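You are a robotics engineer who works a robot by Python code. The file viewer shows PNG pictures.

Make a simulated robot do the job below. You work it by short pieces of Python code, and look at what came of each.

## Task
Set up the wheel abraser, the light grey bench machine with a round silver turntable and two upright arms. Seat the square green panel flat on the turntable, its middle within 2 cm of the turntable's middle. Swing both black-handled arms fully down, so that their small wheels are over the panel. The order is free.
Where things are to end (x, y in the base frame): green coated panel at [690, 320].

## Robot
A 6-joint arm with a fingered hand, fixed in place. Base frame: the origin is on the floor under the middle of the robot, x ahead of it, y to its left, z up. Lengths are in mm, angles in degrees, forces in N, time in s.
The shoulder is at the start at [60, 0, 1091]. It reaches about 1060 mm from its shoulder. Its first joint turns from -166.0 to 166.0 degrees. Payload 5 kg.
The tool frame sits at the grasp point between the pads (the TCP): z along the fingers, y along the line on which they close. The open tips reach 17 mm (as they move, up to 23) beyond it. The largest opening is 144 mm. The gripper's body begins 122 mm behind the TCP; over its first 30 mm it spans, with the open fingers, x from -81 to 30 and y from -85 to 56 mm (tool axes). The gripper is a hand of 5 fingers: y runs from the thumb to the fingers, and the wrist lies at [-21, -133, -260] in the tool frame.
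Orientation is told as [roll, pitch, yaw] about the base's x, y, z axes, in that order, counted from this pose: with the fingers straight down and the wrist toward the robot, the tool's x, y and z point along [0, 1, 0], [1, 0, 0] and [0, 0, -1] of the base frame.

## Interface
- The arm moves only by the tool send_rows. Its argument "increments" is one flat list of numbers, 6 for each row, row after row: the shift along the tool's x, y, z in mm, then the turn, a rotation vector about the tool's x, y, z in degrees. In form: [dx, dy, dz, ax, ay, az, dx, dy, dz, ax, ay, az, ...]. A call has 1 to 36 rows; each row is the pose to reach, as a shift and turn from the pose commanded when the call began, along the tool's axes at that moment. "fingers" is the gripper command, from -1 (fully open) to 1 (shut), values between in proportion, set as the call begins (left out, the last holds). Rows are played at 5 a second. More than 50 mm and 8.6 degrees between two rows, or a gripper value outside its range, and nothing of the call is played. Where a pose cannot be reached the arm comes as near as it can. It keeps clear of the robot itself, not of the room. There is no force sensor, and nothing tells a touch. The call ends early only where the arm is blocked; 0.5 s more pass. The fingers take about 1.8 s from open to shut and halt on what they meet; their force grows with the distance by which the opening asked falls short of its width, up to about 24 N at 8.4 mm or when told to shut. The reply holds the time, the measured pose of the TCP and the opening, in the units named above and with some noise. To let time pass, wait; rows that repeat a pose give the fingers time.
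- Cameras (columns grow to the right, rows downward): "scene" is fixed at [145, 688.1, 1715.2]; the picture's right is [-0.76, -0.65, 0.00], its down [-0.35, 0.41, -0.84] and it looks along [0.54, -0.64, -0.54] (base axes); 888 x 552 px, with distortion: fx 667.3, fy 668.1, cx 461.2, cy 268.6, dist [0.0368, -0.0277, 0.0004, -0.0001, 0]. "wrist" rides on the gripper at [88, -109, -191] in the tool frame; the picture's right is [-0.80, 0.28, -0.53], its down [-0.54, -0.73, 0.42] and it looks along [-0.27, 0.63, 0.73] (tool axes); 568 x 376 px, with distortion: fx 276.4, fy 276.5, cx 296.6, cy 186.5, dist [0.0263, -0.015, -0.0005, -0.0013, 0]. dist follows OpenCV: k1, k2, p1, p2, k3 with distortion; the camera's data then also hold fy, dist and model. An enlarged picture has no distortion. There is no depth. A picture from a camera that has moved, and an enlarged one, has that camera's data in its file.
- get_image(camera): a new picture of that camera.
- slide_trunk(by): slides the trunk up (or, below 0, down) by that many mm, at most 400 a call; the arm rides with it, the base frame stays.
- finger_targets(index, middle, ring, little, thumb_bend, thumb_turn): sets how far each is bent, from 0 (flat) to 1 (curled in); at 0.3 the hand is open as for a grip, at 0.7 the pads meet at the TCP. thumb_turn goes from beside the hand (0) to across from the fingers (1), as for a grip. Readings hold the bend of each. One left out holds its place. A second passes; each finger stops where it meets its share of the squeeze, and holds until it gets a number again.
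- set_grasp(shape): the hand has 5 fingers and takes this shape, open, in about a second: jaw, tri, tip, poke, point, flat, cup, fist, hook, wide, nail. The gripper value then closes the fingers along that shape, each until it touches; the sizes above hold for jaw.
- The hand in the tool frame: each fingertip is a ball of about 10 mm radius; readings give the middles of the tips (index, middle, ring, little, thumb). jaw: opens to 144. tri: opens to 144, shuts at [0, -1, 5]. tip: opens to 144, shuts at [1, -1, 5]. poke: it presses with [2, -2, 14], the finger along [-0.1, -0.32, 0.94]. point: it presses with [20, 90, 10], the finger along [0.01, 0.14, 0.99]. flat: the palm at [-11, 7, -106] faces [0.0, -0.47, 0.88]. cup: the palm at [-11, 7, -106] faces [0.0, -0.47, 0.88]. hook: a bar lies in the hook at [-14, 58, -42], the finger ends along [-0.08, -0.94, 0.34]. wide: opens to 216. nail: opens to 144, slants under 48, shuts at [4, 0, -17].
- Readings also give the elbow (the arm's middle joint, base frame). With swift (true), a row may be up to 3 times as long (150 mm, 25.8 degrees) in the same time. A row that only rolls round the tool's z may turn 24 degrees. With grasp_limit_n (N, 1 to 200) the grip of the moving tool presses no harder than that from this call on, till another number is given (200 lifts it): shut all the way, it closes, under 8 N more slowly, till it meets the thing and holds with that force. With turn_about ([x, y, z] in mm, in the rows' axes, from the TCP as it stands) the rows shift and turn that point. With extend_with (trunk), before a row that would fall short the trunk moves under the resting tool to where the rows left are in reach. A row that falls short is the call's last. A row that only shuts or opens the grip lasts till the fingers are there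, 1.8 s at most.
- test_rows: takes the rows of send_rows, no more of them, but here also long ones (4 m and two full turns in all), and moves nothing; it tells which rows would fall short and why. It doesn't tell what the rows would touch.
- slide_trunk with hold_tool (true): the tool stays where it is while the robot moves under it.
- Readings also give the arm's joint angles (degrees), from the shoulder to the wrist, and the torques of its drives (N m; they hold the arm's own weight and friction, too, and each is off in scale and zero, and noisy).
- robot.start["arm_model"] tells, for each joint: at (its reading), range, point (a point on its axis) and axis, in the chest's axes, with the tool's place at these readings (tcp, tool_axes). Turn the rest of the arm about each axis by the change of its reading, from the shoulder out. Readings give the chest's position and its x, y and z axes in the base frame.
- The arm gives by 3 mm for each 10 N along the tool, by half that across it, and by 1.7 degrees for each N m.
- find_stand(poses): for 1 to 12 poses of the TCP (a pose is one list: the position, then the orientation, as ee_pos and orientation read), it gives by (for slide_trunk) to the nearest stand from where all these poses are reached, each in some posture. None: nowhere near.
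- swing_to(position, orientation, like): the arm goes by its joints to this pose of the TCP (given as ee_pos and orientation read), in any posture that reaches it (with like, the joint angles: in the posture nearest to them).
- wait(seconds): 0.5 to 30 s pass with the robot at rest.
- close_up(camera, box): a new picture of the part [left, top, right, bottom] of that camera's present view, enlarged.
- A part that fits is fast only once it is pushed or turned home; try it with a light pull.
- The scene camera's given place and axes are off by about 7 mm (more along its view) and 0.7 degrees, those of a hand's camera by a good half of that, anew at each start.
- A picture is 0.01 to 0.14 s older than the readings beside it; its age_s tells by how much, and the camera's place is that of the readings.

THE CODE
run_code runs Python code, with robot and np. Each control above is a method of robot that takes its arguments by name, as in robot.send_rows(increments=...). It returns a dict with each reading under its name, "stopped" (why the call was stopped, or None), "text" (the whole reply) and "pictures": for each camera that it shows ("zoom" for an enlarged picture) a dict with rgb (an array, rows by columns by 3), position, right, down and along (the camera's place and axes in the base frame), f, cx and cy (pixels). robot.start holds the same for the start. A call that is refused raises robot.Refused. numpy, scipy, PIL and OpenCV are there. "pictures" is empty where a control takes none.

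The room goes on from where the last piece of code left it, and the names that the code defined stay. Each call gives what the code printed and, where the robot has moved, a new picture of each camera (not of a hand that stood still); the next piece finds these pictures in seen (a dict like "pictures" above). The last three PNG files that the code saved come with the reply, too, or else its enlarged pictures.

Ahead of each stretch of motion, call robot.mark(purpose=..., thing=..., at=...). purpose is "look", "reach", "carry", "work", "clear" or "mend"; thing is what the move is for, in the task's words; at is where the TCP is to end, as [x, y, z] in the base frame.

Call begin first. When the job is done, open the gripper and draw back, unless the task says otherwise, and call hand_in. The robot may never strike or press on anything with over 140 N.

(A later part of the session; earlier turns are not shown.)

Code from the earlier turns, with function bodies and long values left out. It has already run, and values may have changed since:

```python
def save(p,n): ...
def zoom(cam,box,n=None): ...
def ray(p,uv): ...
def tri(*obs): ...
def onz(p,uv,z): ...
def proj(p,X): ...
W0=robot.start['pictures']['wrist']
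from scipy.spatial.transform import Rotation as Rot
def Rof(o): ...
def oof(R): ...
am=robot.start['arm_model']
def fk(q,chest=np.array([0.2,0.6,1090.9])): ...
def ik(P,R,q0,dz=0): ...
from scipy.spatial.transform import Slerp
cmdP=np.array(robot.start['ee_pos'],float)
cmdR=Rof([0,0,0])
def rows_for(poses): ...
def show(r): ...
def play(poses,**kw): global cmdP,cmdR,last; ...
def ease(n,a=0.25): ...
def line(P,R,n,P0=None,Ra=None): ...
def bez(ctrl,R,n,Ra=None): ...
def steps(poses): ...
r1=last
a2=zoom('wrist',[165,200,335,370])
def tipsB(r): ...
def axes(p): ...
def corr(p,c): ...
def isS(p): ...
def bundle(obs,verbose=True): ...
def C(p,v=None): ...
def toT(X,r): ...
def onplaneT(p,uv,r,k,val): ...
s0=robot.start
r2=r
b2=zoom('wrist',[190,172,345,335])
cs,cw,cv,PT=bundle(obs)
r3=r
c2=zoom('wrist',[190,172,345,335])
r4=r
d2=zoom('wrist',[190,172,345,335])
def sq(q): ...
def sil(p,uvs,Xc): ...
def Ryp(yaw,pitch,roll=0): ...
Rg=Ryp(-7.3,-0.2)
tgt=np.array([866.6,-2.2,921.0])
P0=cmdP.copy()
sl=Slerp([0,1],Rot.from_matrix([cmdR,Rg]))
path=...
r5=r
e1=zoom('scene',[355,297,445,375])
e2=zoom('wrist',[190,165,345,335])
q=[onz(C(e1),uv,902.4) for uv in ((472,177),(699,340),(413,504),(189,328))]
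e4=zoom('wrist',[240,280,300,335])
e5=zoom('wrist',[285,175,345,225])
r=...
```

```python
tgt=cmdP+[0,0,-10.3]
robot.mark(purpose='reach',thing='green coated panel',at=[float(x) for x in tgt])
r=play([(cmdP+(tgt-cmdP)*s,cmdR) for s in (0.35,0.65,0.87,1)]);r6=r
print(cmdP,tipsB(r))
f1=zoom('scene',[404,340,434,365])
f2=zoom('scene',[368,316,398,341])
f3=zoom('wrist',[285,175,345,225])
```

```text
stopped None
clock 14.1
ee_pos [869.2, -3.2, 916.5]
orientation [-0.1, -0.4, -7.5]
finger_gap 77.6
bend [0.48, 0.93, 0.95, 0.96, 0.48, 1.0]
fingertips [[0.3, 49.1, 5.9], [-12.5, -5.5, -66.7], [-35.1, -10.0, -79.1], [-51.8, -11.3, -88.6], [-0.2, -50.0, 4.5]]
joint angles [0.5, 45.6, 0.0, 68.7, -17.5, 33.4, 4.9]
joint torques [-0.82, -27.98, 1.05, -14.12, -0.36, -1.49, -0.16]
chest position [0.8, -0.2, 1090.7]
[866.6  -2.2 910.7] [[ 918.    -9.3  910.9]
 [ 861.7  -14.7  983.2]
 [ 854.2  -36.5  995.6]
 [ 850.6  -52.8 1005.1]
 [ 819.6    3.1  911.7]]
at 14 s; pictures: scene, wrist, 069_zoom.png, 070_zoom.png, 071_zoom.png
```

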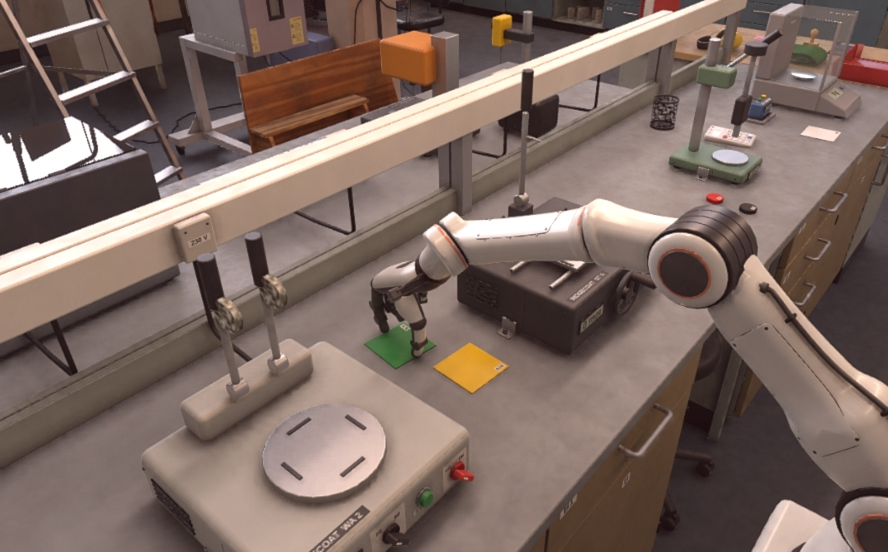

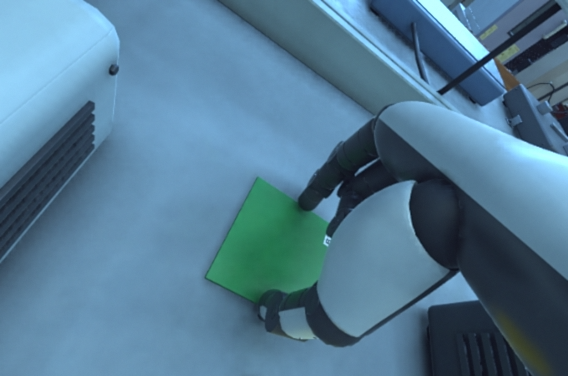

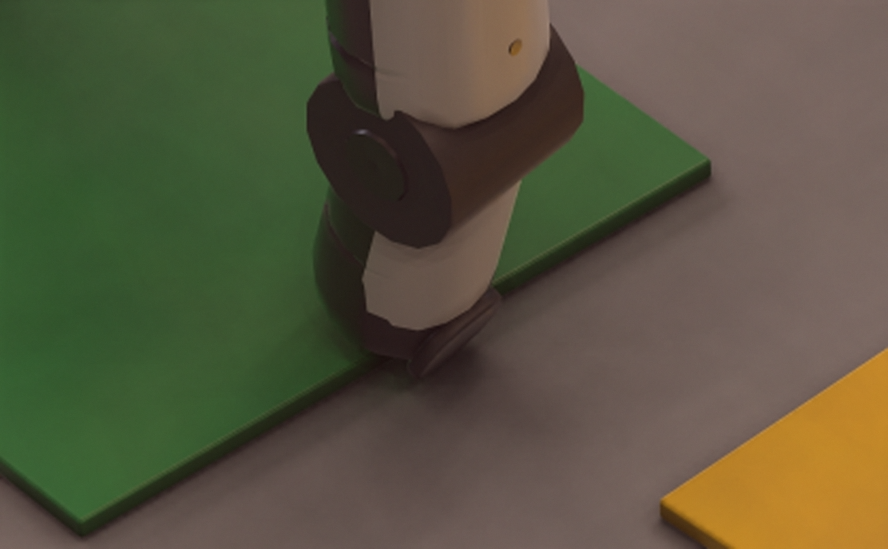

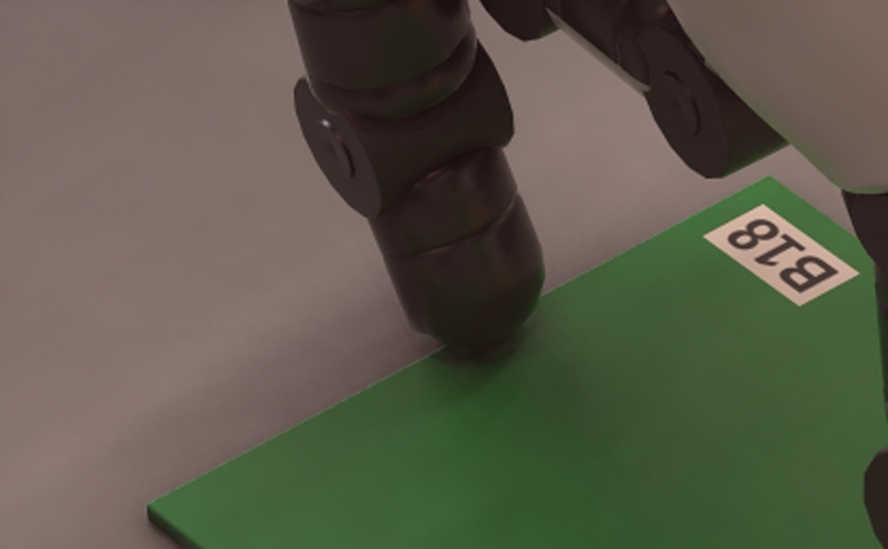

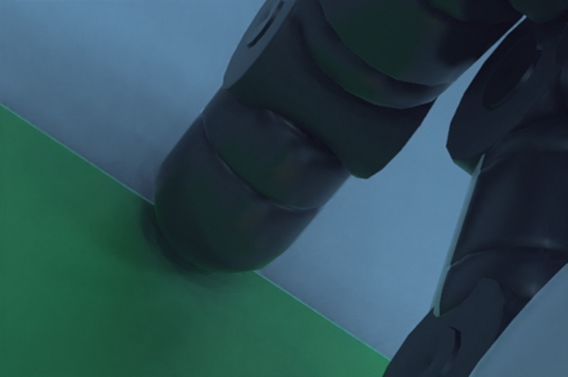

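```python
def jac(q,X):
    R=np.eye(3);J=[];_,_,pts=fk(q)
    for i in range(7):
        ax=np.array(am['axis'][i])
        if np.linalg.norm(ax)<.5: J.append(np.zeros(3));continue
        a=R@ax/np.linalg.norm(ax);J.append(np.cross(a,(X-pts[i])/1000))
        R=R@Rot.from_rotvec(ax/np.linalg.norm(ax)*np.radians(q[i]-am['at'][i])).as_matrix()
    return np.array(J)
t6=tipsB(r6)
for k in (0,4): print(k,(-jac(r6['joint angles'],t6[k])[:,2]).round(3).tolist())
for r in (r1,r2,r3,r4,r5,r6): print(r['joint torques'])
```

```text
0 [0.0, 0.858, -0.0, 0.577, 0.002, 0.156, -0.013]
4 [0.0, 0.759, -0.0, 0.479, -0.009, 0.07, -0.012]
[-0.13, -32.44, 1.04, -17.75, -0.47, -2.04, -0.07]
[-0.32, -33.13, 0.86, -17.48, -0.51, -2.03, -0.04]
[-0.85, -29.09, 0.88, -14.62, -0.3, -1.66, -0.09]
[-0.04, -28.91, 1.18, -15.34, -0.48, -2.21, -0.12]
[-0.44, -34.24, 0.77, -17.03, -0.35, -2.17, -0.01]
[-0.82, -27.98, 1.05, -14.12, -0.36, -1.49, -0.16]
at 14 s; pictures: none, as the robot has not moved
```

```python
tgt=cmdP+[0,0,-1.5];Rg=Ryp(-7.3,0.5)
robot.mark(purpose='reach',thing='green coated panel',at=[float(x) for x in tgt])
r=play([(tgt,Rg)]);r7=r
r=play([(tgt,Rg)]*3,fingers=0.17,grasp_limit_n=16);r8=r
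print(cmdP,tipsB(r))
g1=zoom('scene',[404,340,434,365])
g2=zoom('scene',[368,316,398,341])
g3=zoom('wrist',[190,165,345,335])
```

```text
stopped None
clock 14.7
ee_pos [869.6, -3.0, 916.6]
orientation [-0.2, 0.2, -7.5]
finger_gap 78.9
bend [0.48, 0.93, 0.95, 0.96, 0.47, 1.0]
fingertips [[0.3, 49.1, 5.9], [-12.5, -5.5, -66.7], [-35.1, -10.0, -79.1], [-51.8, -11.3, -88.6], [0.1, -50.0, 5.8]]
joint angles [0.5, 46.0, 0.0, 67.8, -17.6, 34.6, 4.4]
joint torques [-0.84, -26.24, 1.08, -12.8, -0.42, -1.18, -0.19]
chest position [0.6, -0.2, 1090.7]
stopped None
clock 15.8
ee_pos [869.2, -2.2, 916.7]
orientation [-0.2, 0.8, -7.7]
finger_gap 70.0
bend [0.51, 0.96, 0.98, 0.99, 0.51, 1.0]
fingertips [[-0.4, 44.7, 1.8], [-12.1, -5.1, -73.9], [-35.3, -10.2, -83.8], [-50.9, -11.5, -92.3], [0.1, -49.6, 3.8]]
joint angles [0.5, 46.4, 0.0, 67.0, -17.5, 35.7, 3.7]
joint torques [-0.54, -28.0, 0.92, -13.54, -0.41, -1.2, -0.26]
chest position [1.1, -0.2, 1090.6]
[866.6  -2.2 909.2] [[ 913.4   -8.6  914.3]
 [ 863.6  -13.4  990.7]
 [ 855.6  -35.7 1000.8]
 [ 852.3  -51.  1009.3]
 [ 820.     4.5  913.6]]
at 16 s; pictures: scene, wrist, 075_zoom.png, 076_zoom.png, 077_zoom.png
```

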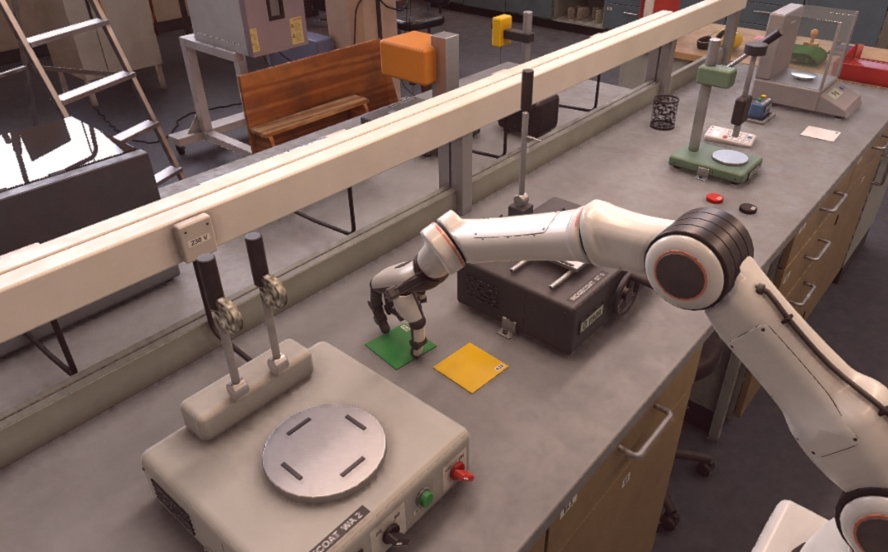

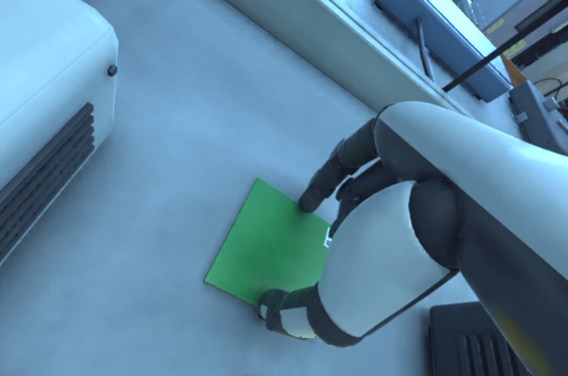

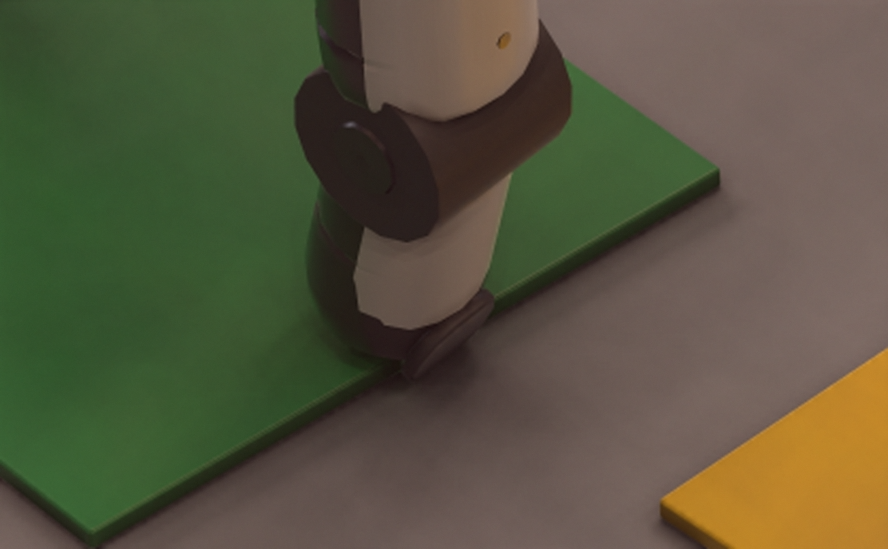

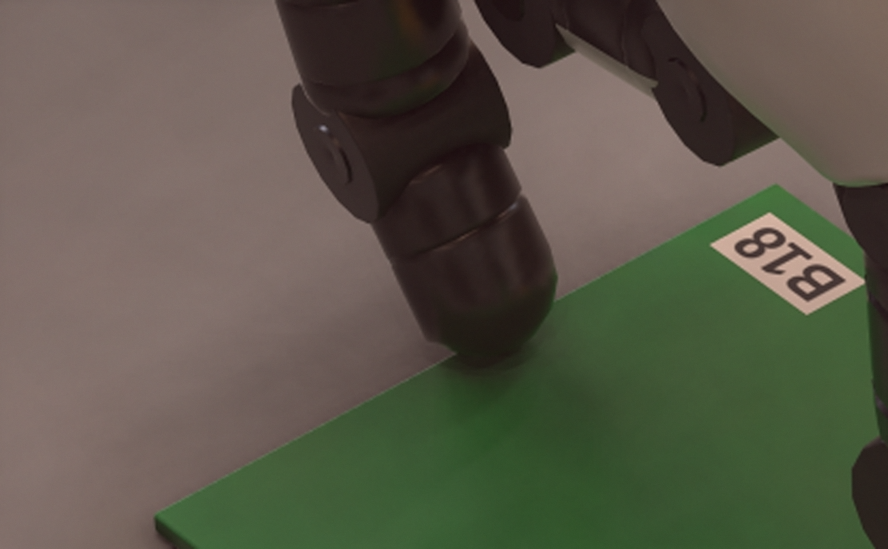

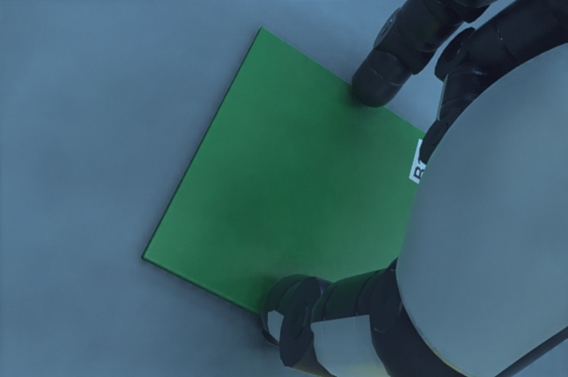

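```python
robot.mark(purpose='carry',thing='green coated panel',at=[float(x) for x in cmdP+[0,0,28]])
r=play([(cmdP+[0,0,h],cmdR) for h in (2.5,5,7.5,10,14,19,24,28)]);r9=r
print(cmdP,tipsB(r))
i1=zoom('scene',[355,290,445,372])
i2=zoom('wrist',[190,165,345,335])
```

```text
stopped None
clock 18.1
ee_pos [867.7, -1.8, 938.0]
orientation [-0.2, 0.5, -7.4]
finger_gap 68.2
bend [0.52, 1.0, 1.0, 1.0, 0.51, 1.0]
fingertips [[0.2, 45.5, -0.9], [-12.2, -3.7, -82.8], [-36.1, -6.4, -92.6], [-52.1, -8.3, -100.3], [0.1, -49.6, 3.8]]
joint angles [0.5, 44.7, 0.0, 66.8, -17.7, 37.5, 2.7]
joint torques [-0.69, -36.24, 0.67, -18.41, -0.43, -2.45, -0.04]
chest position [3.0, 0.1, 1091.7]
[866.6  -2.2 937.2] [[ 912.9   -7.5  938.5]
 [ 863.2  -13.2 1020.9]
 [ 857.5  -36.6 1030.8]
 [ 853.7  -52.2 1038.5]
 [ 818.5    4.7  934.6]]
at 18 s; pictures: scene, wrist, 080_zoom.png, 081_zoom.png
```

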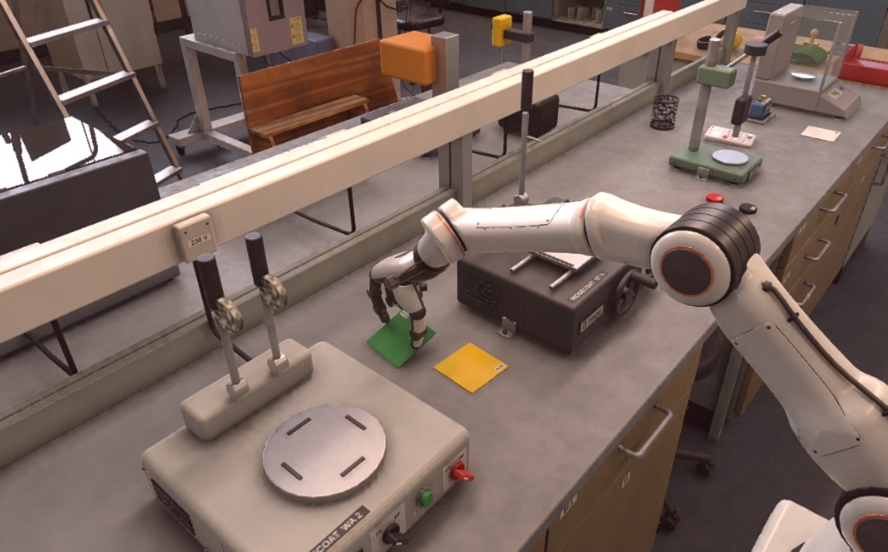

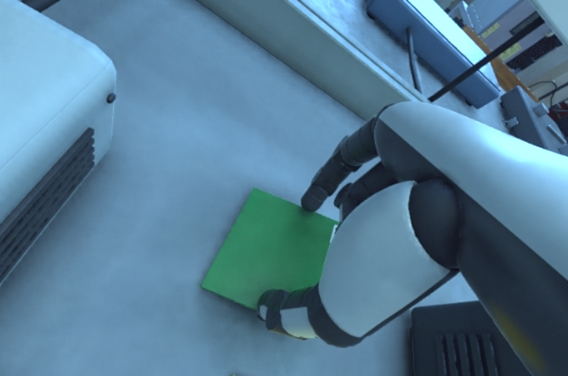

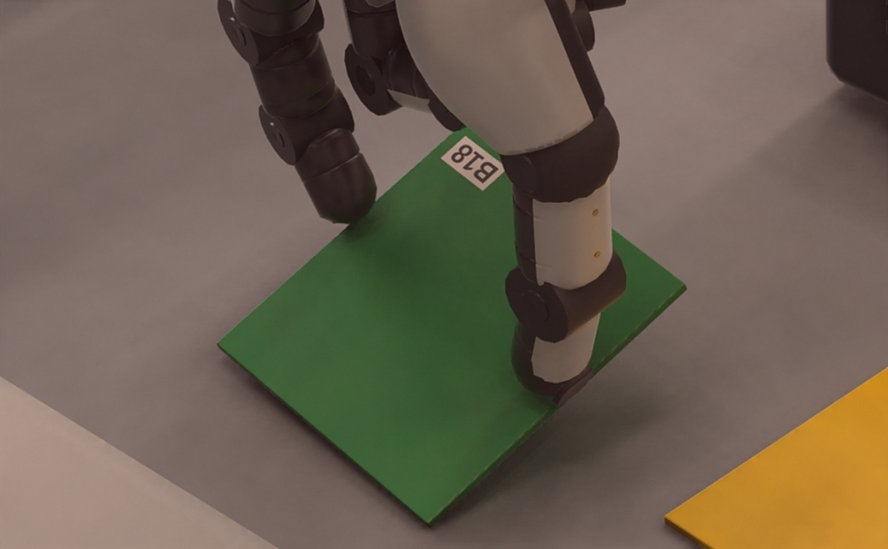

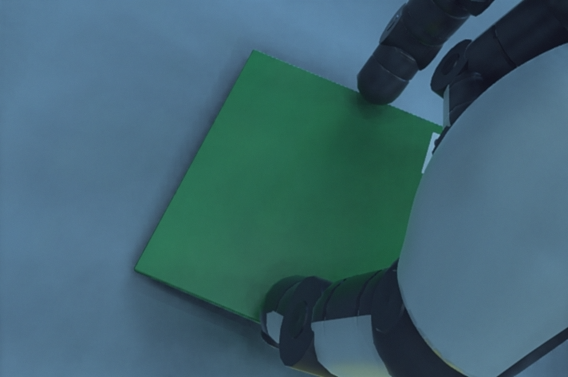

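```python
robot.mark(purpose='mend',thing='green coated panel',at=[float(x) for x in cmdP+[0,0,-20]])
r=play([(cmdP+[0,0,-h],cmdR) for h in (3,8,13,17.5,20)]);r10=r
r=robot.finger_targets(ring=0.7);show(r);r11=r;last=r
print(cmdP,tipsB(r))
j1=zoom('scene',[355,290,445,372])
j2=zoom('wrist',[190,165,345,335])
```

```text
stopped None
clock 19.5
ee_pos [868.0, -2.7, 918.1]
orientation [-0.2, 0.5, -7.4]
finger_gap 23.2
bend [0.58, 0.93, 0.95, 0.96, 0.48, 1.0]
fingertips [[0.3, 39.5, -5.8], [-12.0, -5.0, -67.0], [-36.5, -10.3, -79.2], [-52.2, -12.5, -86.7], [0.0, -41.8, -5.0]]
joint angles [0.5, 45.9, 0.0, 67.7, -17.6, 35.1, 4.0]
joint torques [-0.53, -34.77, 1.04, -17.32, -0.45, -2.09, -0.06]
chest position [2.8, 0.1, 1091.8]
stopped None
clock 20.9
ee_pos [868.3, -3.0, 918.2]
orientation [-0.2, 0.5, -7.4]
finger_gap 44.5
bend [0.69, 0.93, 0.88, 0.96, 0.47, 1.0]
fingertips [[2.2, 29.4, -11.8], [-12.0, -5.0, -67.0], [-37.4, -8.0, -61.1], [-52.2, -12.5, -86.7], [2.1, -31.1, -13.3]]
joint angles [0.5, 45.9, 0.0, 67.6, -17.6, 35.1, 4.0]
joint torques [-0.09, -34.02, 0.94, -17.18, -0.34, -2.12, -0.05]
chest position [2.8, 0.1, 1091.8]
[866.6  -2.2 917.2] [[ 897.8   -4.6  929.7]
 [ 862.4  -14.1  985.3]
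 [ 856.1  -38.9  979.5]
 [ 850.   -53.  1005.2]
 [ 837.9    3.1  931.8]]
at 21 s; pictures: scene, wrist, 085_zoom.png, 086_zoom.png
```

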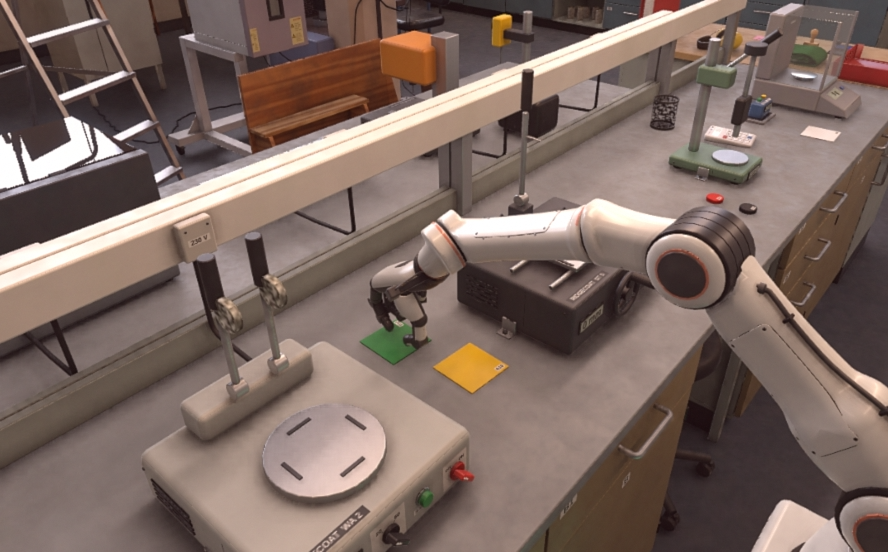

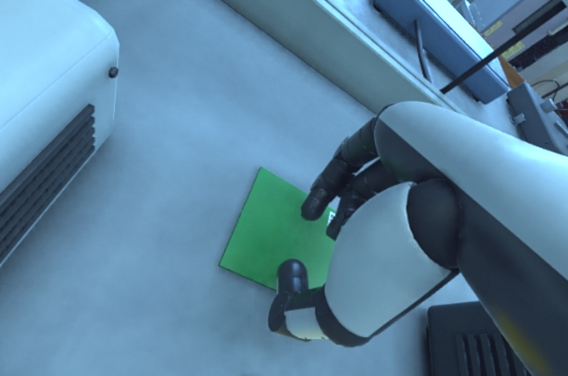

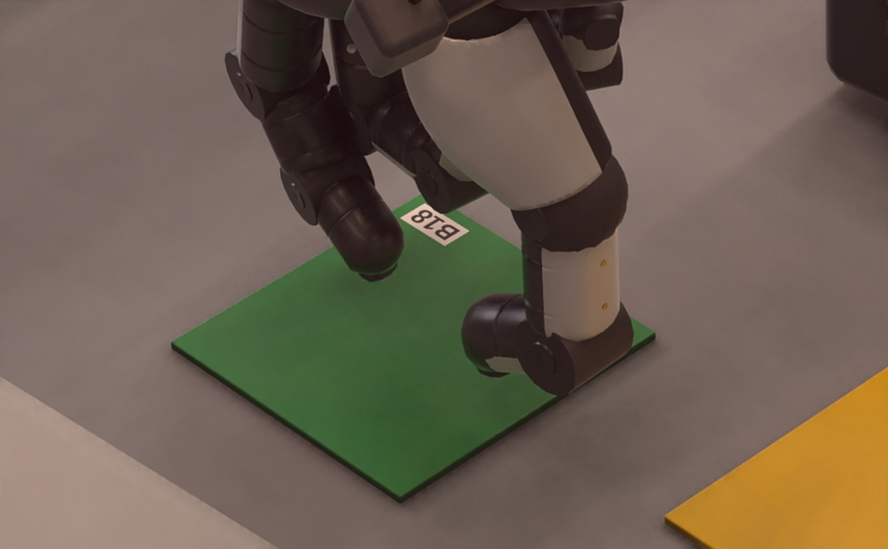

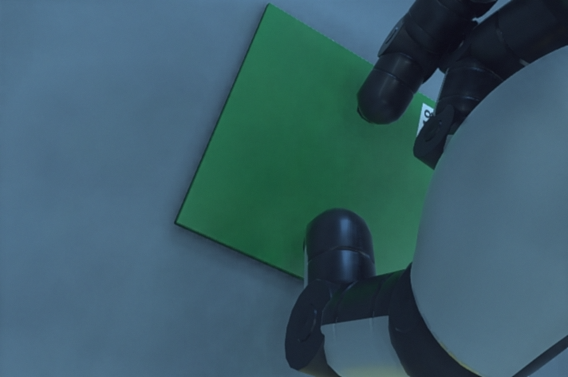

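```python
print(r10['text']);print(r11['text'])
print(robot.test_rows(increments=[0,0,0,0,0,0])['text'])
k1=zoom('scene',[385,275,445,335])
k2=zoom('wrist',[295,165,385,250])
k3=zoom('scene',[375,310,435,355])
```

```text
clock: 19.5
ee_pos: [868.0, -2.7, 918.1]
orientation: [-0.2, 0.5, -7.4]
finger_gap: 23.2
shape: nail
bend: [0.58, 0.93, 0.95, 0.96, 0.48, 1.0]
fingertips: [[0.3, 39.5, -5.8], [-12.0, -5.0, -67.0], [-36.5, -10.3, -79.2], [-52.2, -12.5, -86.7], [0.0, -41.8, -5.0]]
joint angles: [0.5, 45.9, 0.0, 67.7, -17.6, 35.1, 4.0]
joint torques: [-0.53, -34.77, 1.04, -17.32, -0.45, -2.09, -0.06]
elbow: [342.9, -5.5, 1309.3]
joints allow a turn about the tool's z of: [60.0, -60.0]
trunk travel left (down, up): [-500.0, 90.0]
chest position: [2.8, 0.1, 1091.8]
chest axes: [[1.0, 0.0, -0.0018], [0.0, 1.0, -0.0004], [0.0018, 0.0004, 1.0]]
clock: 20.9
ee_pos: [868.3, -3.0, 918.2]
orientation: [-0.2, 0.5, -7.4]
finger_gap: 44.5
shape: fingers
bend: [0.69, 0.93, 0.88, 0.96, 0.47, 1.0]
fingertips: [[2.2, 29.4, -11.8], [-12.0, -5.0, -67.0], [-37.4, -8.0, -61.1], [-52.2, -12.5, -86.7], [2.1, -31.1, -13.3]]
joint angles: [0.5, 45.9, 0.0, 67.6, -17.6, 35.1, 4.0]
joint torques: [-0.09, -34.02, 0.94, -17.18, -0.34, -2.12, -0.05]
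elbow: [342.9, -5.5, 1309.3]
trunk travel left (down, up): [-500.0, 90.0]
chest position: [2.8, 0.1, 1091.8]
chest axes: [[1.0, 0.0, -0.0018], [0.0, 1.0, -0.0004], [0.0018, 0.0004, 1.0]]
every row is in reach
fingertips at the last pose, as now bent (base frame): [[897.0, -3.0, 930.0], [862.0, -13.0, 985.0], [855.0, -37.0, 979.0], [850.0, -52.0, 1005.0], [837.0, 4.0, 931.0]]
at 21 s; pictures: scene, wrist, 089_zoom.png, 090_zoom.png, 091_zoom.png
```

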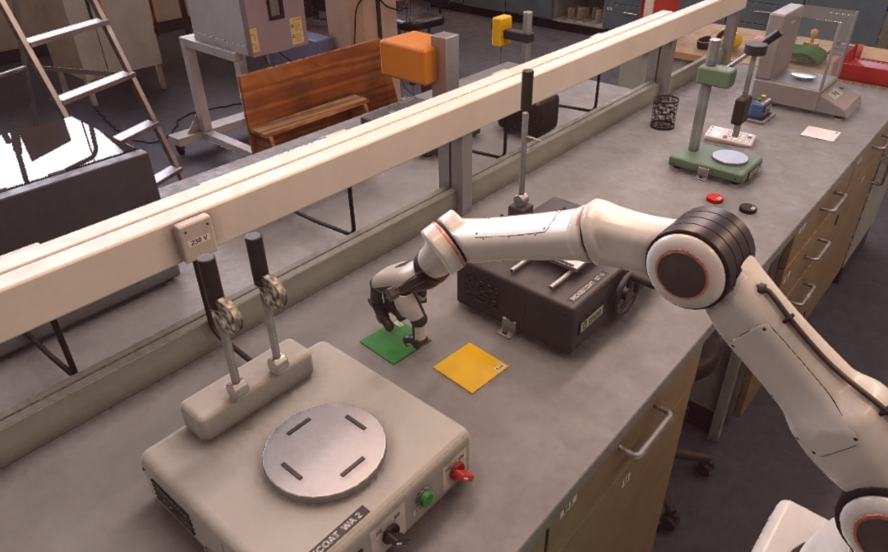

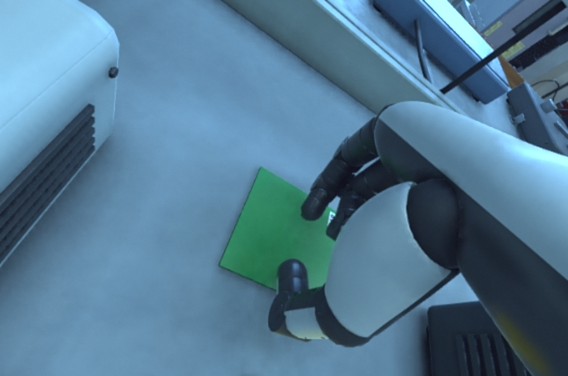

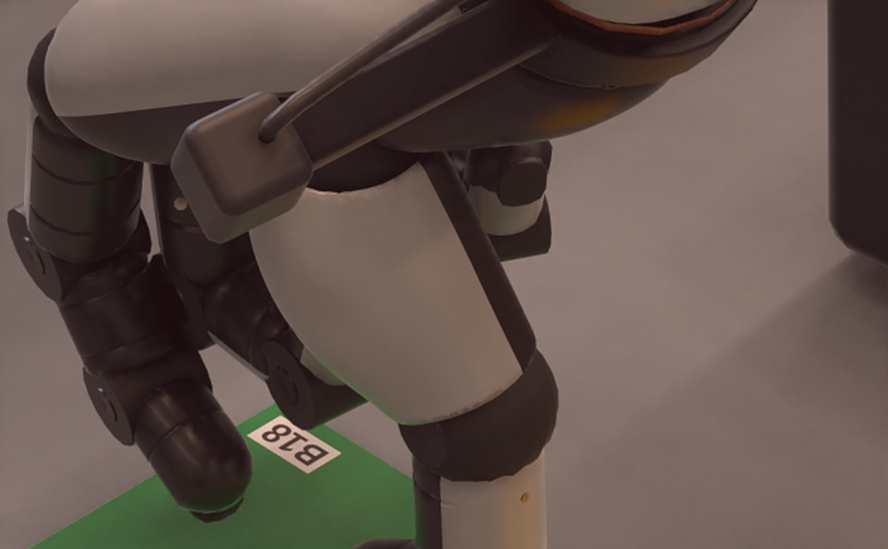

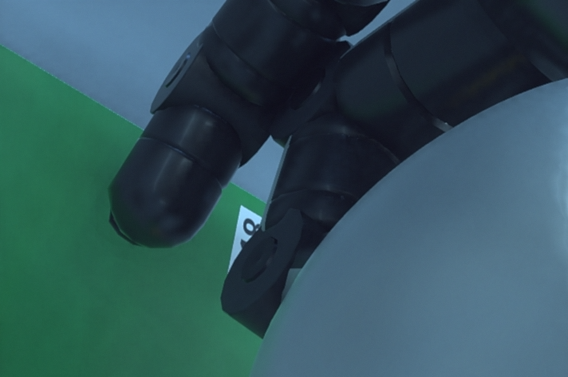

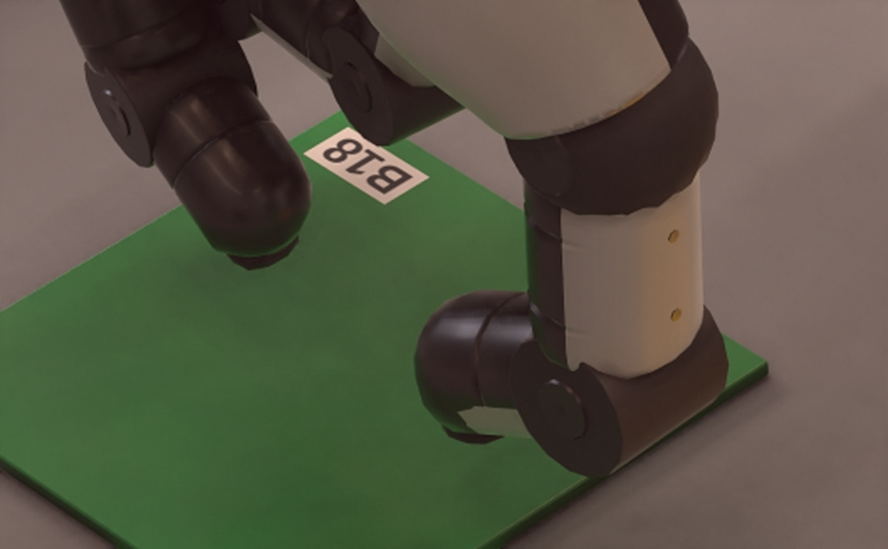

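```python
q=[onz(C(j1),uv,902.4) for uv in ((420,195),(656,333),(400,496),(171,344))];c,y1,y2,sd=sq(q);print(c,y1,y2,sd)
print(onz(C(j2),(176,221),902.4),onz(C(j2),(268,4),902.4),np.array(q))
yaw=(y1+y2)/2
tgt=np.array([c[0]-0.8,c[1],930.0])
robot.mark(purpose='mend',thing='green coated panel',at=[float(x) for x in tgt])
r=play(line(tgt+[0,0,4],Ryp(yaw,0),3))
r=robot.set_grasp(shape='tri');show(r)
r=play([(tgt+[0,0,4*(1-s)],cmdR) for s in (0.2,0.4,0.6,0.8,1)],fingers=-0.09);r12=r
print(cmdP,tipsB(r))
l1=zoom('scene',[350,285,445,368])
l2=zoom('wrist',[190,165,345,335])
l3=zoom('wrist',[285,155,375,240])
```

```text
[882.5  -4.5 902.4] -2.5 -3.4 [100.   99.2  98.8  97.6]
[834.8  49.1 902.4] [933.2  43.5 902.4] [[929.6 -55.4 902.4]
 [829.7 -51.8 902.4]
 [836.1  47.1 902.4]
 [934.7  42.1 902.4]]
stopped None
clock 22.0
ee_pos [882.8, -3.4, 933.8]
orientation [-0.1, 0.3, -2.9]
finger_gap 44.5
bend [0.69, 0.93, 0.85, 0.96, 0.47, 1.0]
fingertips [[2.2, 29.4, -11.8], [-12.0, -5.0, -67.0], [-36.5, -9.2, -52.5], [-50.4, -12.0, -86.8], [2.1, -31.1, -13.3]]
joint angles [1.5, 47.8, 0.0, 61.9, -11.7, 38.9, -7.6]
joint torques [-0.19, -35.5, 0.77, -17.44, -0.08, -2.19, -0.02]
chest position [2.8, 0.1, 1091.7]
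stopped None
clock 22.9
ee_pos [882.9, -3.4, 933.8]
orientation [-0.1, 0.3, -3.1]
finger_gap 136.9
bend [0.32, 0.32, 0.93, 0.96, 0.23, 0.97]
fingertips [[10.8, 78.3, 6.3], [-12.5, 77.9, 5.8], [-35.1, -11.5, -74.0], [-50.4, -12.0, -86.8], [1.2, -82.3, 1.7]]
joint angles [1.5, 47.8, 0.0, 62.0, -11.6, 38.8, -7.5]
joint torques [-0.48, -35.61, 0.91, -17.34, -0.02, -2.23, -0.05]
chest position [2.9, 0.1, 1091.8]
stopped None
clock 25.6
ee_pos [881.6, -5.2, 931.8]
orientation [-0.1, 0.2, -3.1]
finger_gap 78.2
bend [0.48, 0.48, 0.95, 0.96, 0.49, 1.0]
fingertips [[12.0, 49.8, 6.2], [-12.0, 49.8, 6.3], [-35.1, -9.9, -79.0], [-52.1, -11.6, -87.0], [-0.4, -50.4, 4.1]]
joint angles [1.6, 48.0, 0.0, 62.1, -11.5, 38.3, -7.4]
joint torques [-0.69, -35.06, 1.0, -17.11, -0.22, -2.17, -0.04]
chest position [2.8, 0.1, 1091.8]
[881.7  -4.5 930. ] [[ 932.     4.1  925.4]
 [ 930.7  -19.9  925.3]
 [ 870.1  -39.6 1010.9]
 [ 867.5  -56.5 1018.9]
 [ 831.2   -2.9  927.9]]
at 26 s; pictures: scene, wrist, 096_zoom.png, 097_zoom.png, 098_zoom.png
```

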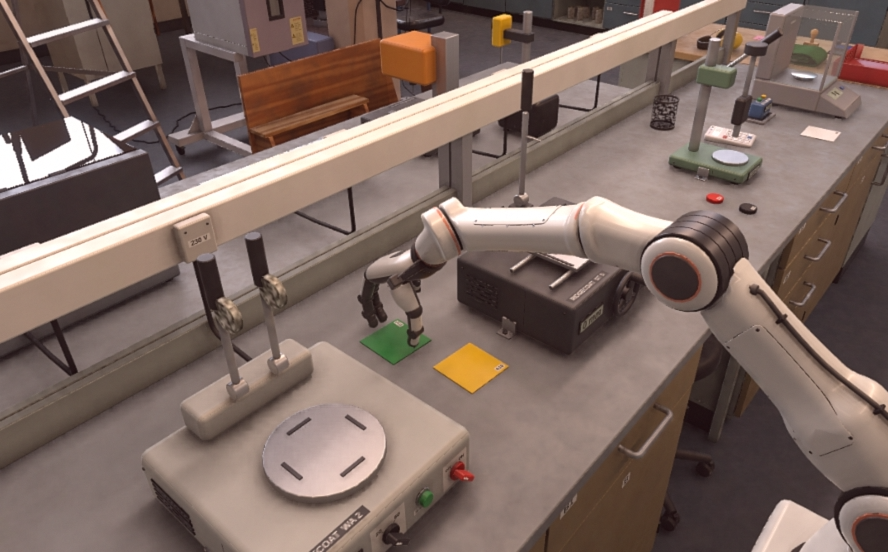

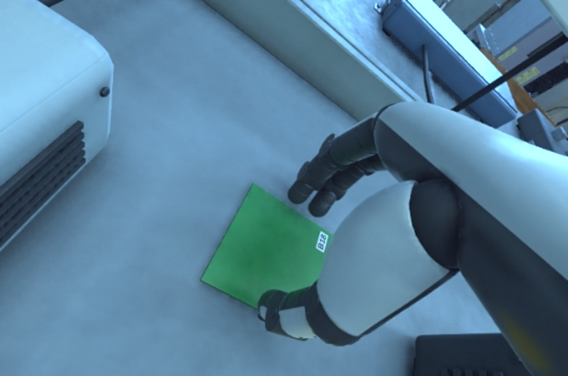

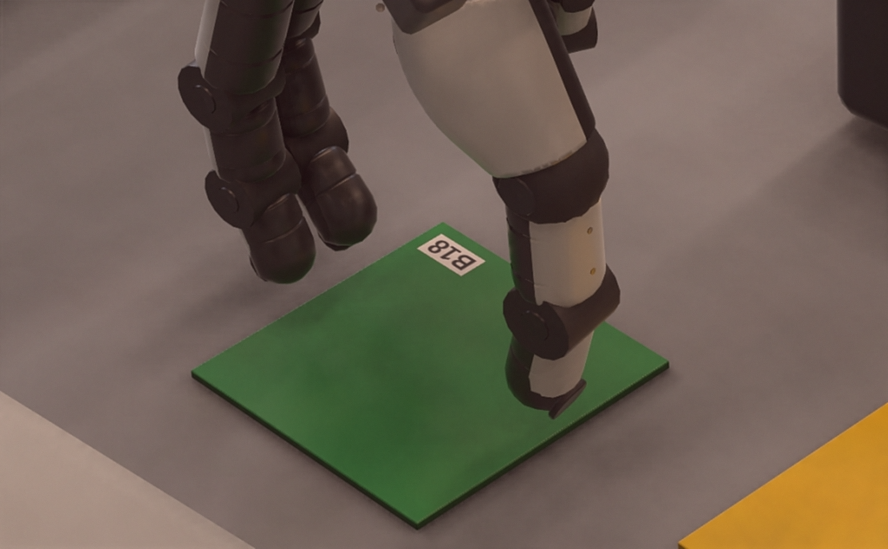

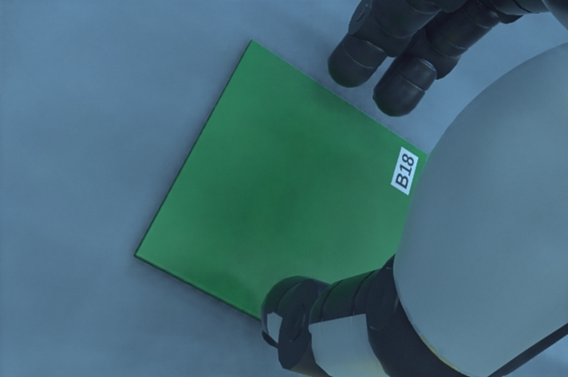

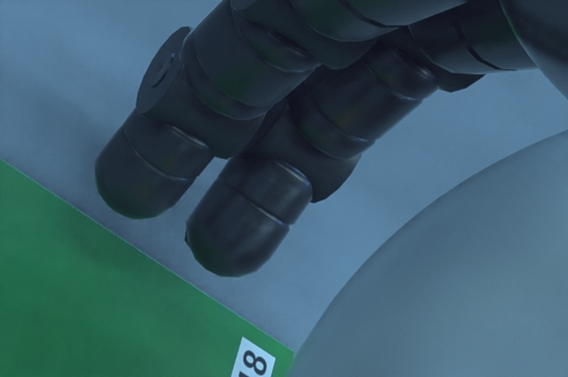

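```python
camT=np.array([87.7,-108.6,-191.8])
def CT(p,r):
    # wrist picture with pose tied to the tool reading r
    q=dict(p);R=Rof(r['orientation']);A0=Rof(s0['orientation']).T@axes(W0)
    q['position']=np.array(r['ee_pos'])+R@camT;q['right'],q['down'],q['along']=(R@A0).T
    return corr(q,cw)
X,e=tri((C(l1),(224,198)),(CT(l3,r12),(163,70)));print('iDIP',toT(X,r12),e)
q=[onz(C(l1),uv,902.4) for uv in ((443,222),(669,362),(417,524),(191,373))];print(sq(q));print(np.array([toT(x,r12) for x in q]))
print(np.array([toT(onz(CT(l2,r12),uv,902.4),r12) for uv in ((135,254),(251,40))]))
print(np.array([toT(onz(CT(l3,r12),uv,902.4),r12) for uv in ((0,159),(293,353))]))
for n,p,r,uvs in (('e2',e2,r5,((142,249),(258,29))),('g3',g3,r8,((142,257),(262,27)))): print(n,np.array([toT(onz(CT(p,r),uv,902.4),r) for uv in uvs]))
m1=zoom('scene',[355,300,395,335])
```

```text
iDIP [ 22.2  62.3 -12.7] [1.2, 1.2]
(array([882.5,  -5. , 902.4]), np.float64(-3.3), np.float64(-3.2), array([ 99.9,  99.3,  99.1, 100.3]))
[[-50.   50.9  29.3]
 [-49.1 -49.   29.7]
 [ 50.2 -48.4  29.5]
 [ 50.3  50.6  29.1]]
[[ 50.6 -50.4  29.5]
 [ 50.   49.2  29.1]]
[[ 35.1  49.7  29.2]
 [-50.6  49.   29.3]]
e2 [[ 51.3 -51.2  17.6]
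 [ 51.4  48.   18.2]]
g3 [[ 50.6 -54.1  14.9]
 [ 51.2  46.5  13.5]]
at 26 s; pictures: 100_zoom.png
```

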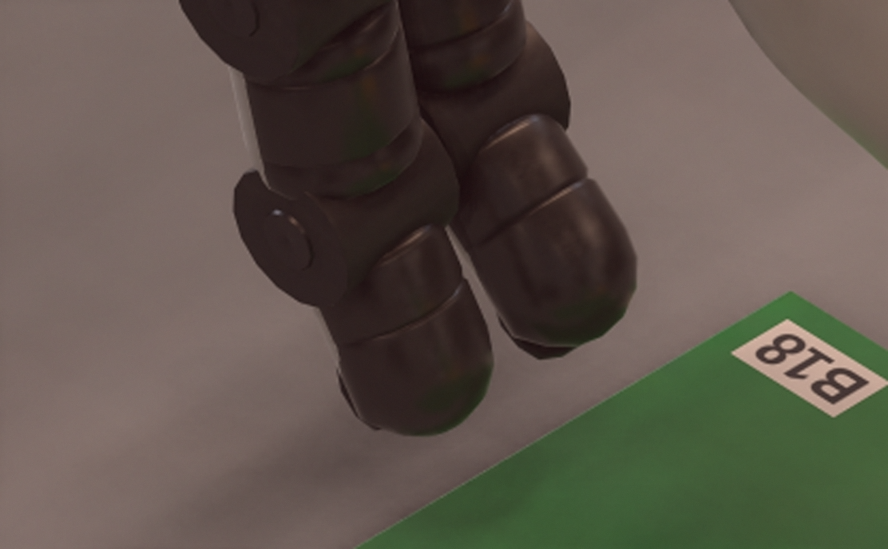

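```python
m2=zoom('wrist',[280,175,340,225])
for uv in ((545,358),(570,350),(520,345)):
    print(uv,[onplaneT(C(m1),uv,r12,0,x) for x in (-16,-12,-8)])
print('index',[onplaneT(C(m1),(378,429),r12,0,x) for x in (12,16,18)])
for uv in ((186,240),(190,247)): print(uv,[onplaneT(CT(l3,r12),uv,r12,0,x) for x in (-12,-8,-6)])
print(tri((C(m1),(535,356)),(CT(l3,r12),(186,240))), toT(tri((C(m1),(535,356)),(CT(l3,r12),(186,240)))[0],r12))
print('mid ball',toT(tri((C(m1),(566,275)),(CT(l3,r12),(234,230)))[0],r12),'idx ball',toT(tri((C(m1),(420,365)),(CT(l3,r12),(139,175)))[0],r12))
```

```text
(545, 358) [array([-16. ,  60.6,  26.4]), array([-12. ,  55.5,  21.5]), array([-8. , 50.4, 16.6])]
(570, 350) [array([-16. ,  55.3,  22.3]), array([-12. ,  50.2,  17.5]), array([-8. , 45.1, 12.6])]
(520, 345) [array([-16. ,  65.6,  26.8]), array([-12. ,  60.5,  21.9]), array([-8. , 55.3, 17. ])]
index [array([12. , 60.5, 22. ]), array([16. , 55.2, 17. ]), array([18. , 52.6, 14.4])]
(186, 240) [array([-12. ,  55.8,  24.3]), array([-8. , 49.1, 15.6]), array([-6. , 45.8, 11.3])]
(190, 247) [array([-12. ,  52.2,  21. ]), array([-8. , 45.7, 12.5]), array([-6. , 42.4,  8.2])]
(array([932.5, -16.4, 914.2]), [1.0, 1.0]) [-8.4 51.4 17.4]
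mid ball [-15.5  54.    9.3] idx ball [11.3 50.8  7.3]
at 26 s; pictures: 101_zoom.png
```

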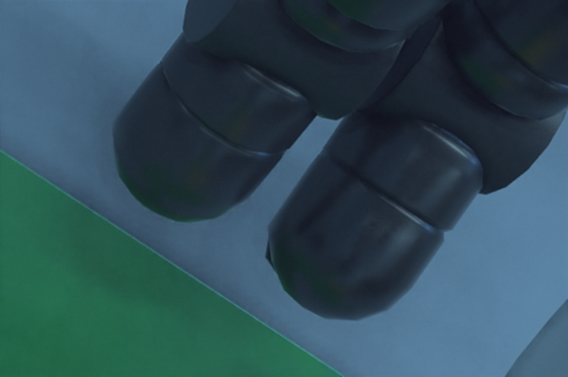

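```python
tgt=np.array([882.2,-4.5,909.7]);Rg=Ryp(-3.2,0.2)
robot.mark(purpose='reach',thing='green coated panel',at=[float(x) for x in tgt])
P0=cmdP.copy()
r=play([(P0+(tgt-P0)*s,Rg) for s in (0.2,0.45,0.68,0.84,0.94,1)],fingers=-0.135);r13=r
print(cmdP,tipsB(r))
n1=zoom('scene',[400,335,430,360])
n2=zoom('scene',[358,310,398,342])
n3=zoom('wrist',[190,165,345,335])
```

```text
stopped None
clock 27.3
ee_pos [884.6, -4.0, 916.7]
orientation [0.0, -0.2, -2.9]
finger_gap 82.2
bend [0.47, 0.47, 0.95, 0.96, 0.47, 1.0]
fingertips [[12.2, 49.5, 6.4], [-11.7, 50.9, 4.2], [-35.1, -9.9, -79.0], [-52.1, -11.6, -87.0], [0.2, -53.1, 3.9]]
joint angles [1.5, 49.1, 0.0, 62.6, -11.1, 36.1, -6.6]
joint torques [-0.91, -28.4, 1.01, -12.89, -0.25, -1.36, -0.06]
chest position [1.7, -0.4, 1090.9]
[882.2  -4.5 909.7] [[ 934.7    5.7  910.5]
 [ 934.9  -18.3  912.7]
 [ 872.7  -38.5  995.7]
 [ 870.1  -55.4 1003.7]
 [ 831.6   -1.1  912.6]]
at 27 s; pictures: scene, wrist, 103_zoom.png, 104_zoom.png, 105_zoom.png
```

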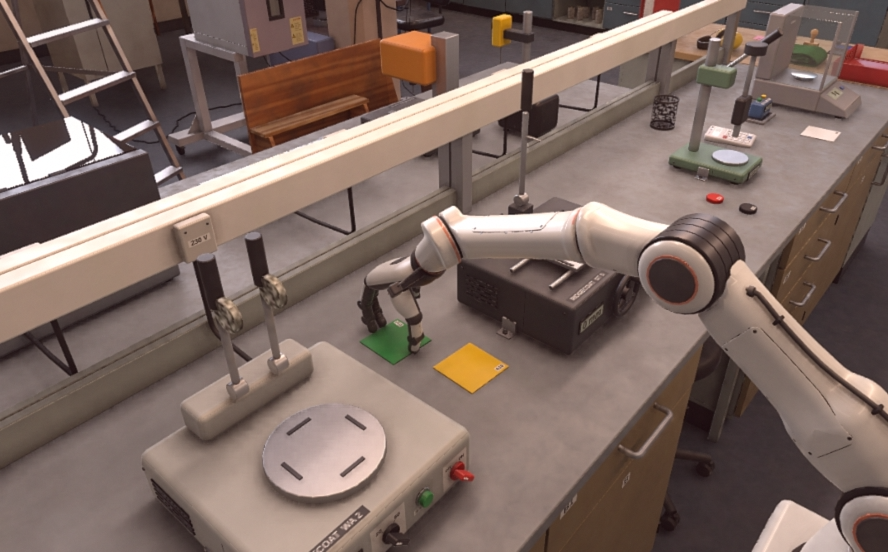

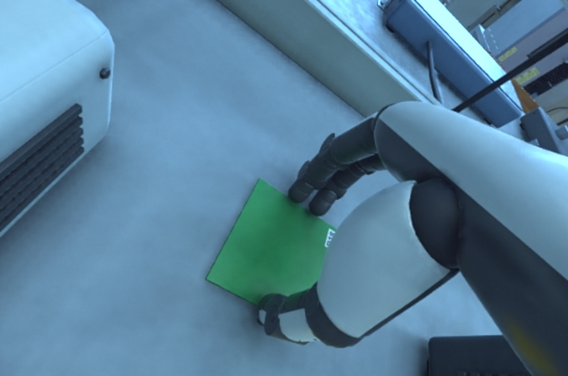

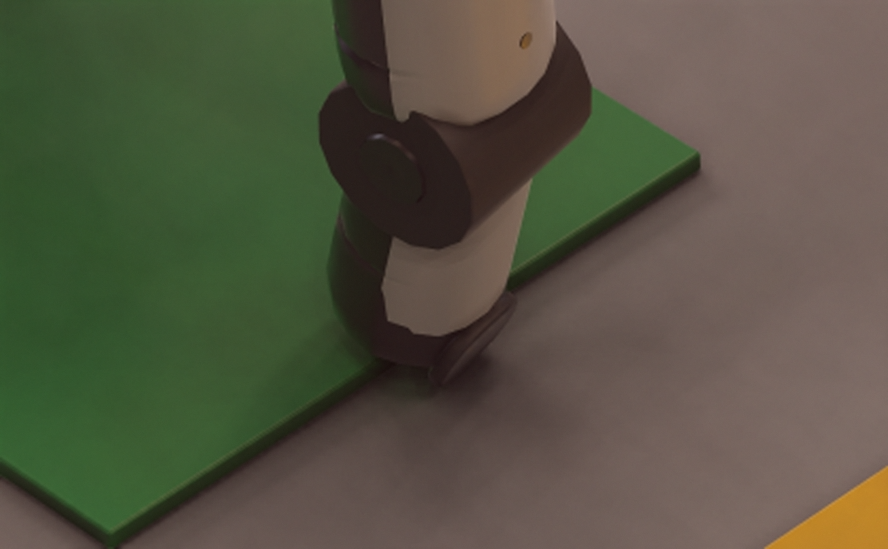

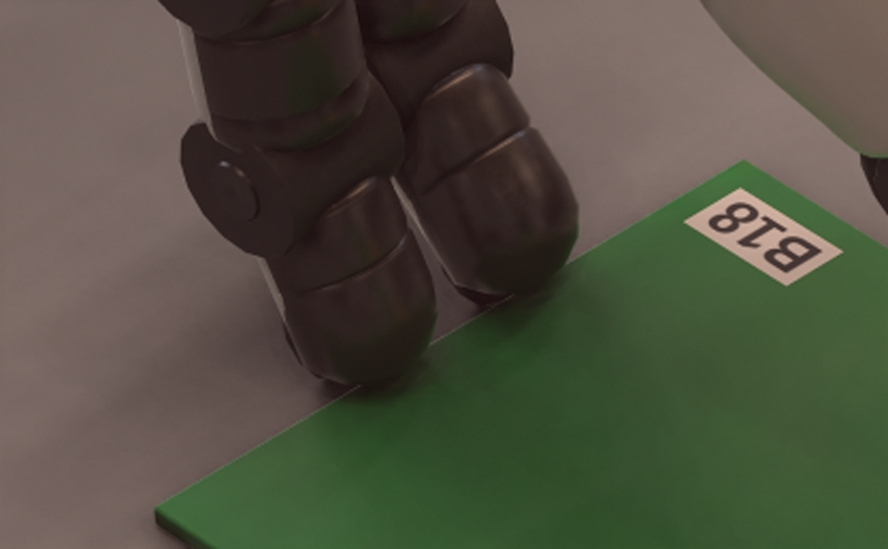

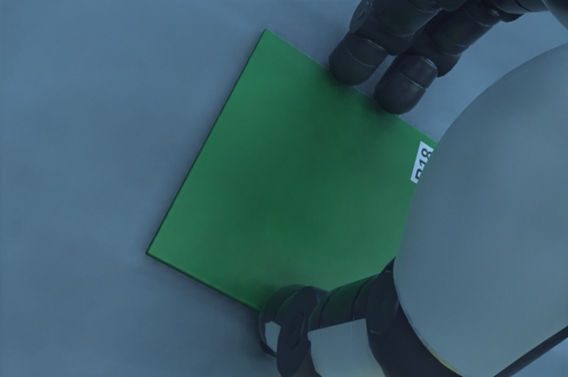

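```python
r=play([(cmdP-[0,0,1.0],cmdR)]*7,fingers=0.17,grasp_limit_n=16);r14=r
print(cmdP,tipsB(r))
o1=zoom('scene',[400,335,430,360])
o2=zoom('scene',[358,310,398,342])
o3=zoom('wrist',[190,165,345,335])
```

```text
stopped None
clock 28.9
ee_pos [885.1, -4.1, 917.2]
orientation [-0.1, -0.2, -3.0]
finger_gap 73.9
bend [0.51, 0.49, 1.0, 1.0, 0.49, 1.0]
fingertips [[12.3, 44.5, 5.0], [-12.4, 49.6, 5.5], [-34.4, -8.4, -91.6], [-52.1, -8.2, -98.7], [-0.2, -50.8, 4.0]]
joint angles [1.5, 49.1, 0.0, 62.6, -11.2, 36.0, -6.4]
joint torques [-0.05, -26.11, 1.07, -11.72, -0.37, -0.97, -0.25]
chest position [1.6, -0.3, 1090.9]
[882.2  -4.5 908.7] [[ 930.2    5.8  912.3]
 [ 934.   -19.1  911.9]
 [ 874.6  -37.8 1008.8]
 [ 873.8  -55.5 1016. ]
 [ 834.4   -1.6  913. ]]
at 29 s; pictures: scene, wrist, 108_zoom.png, 109_zoom.png, 110_zoom.png
```

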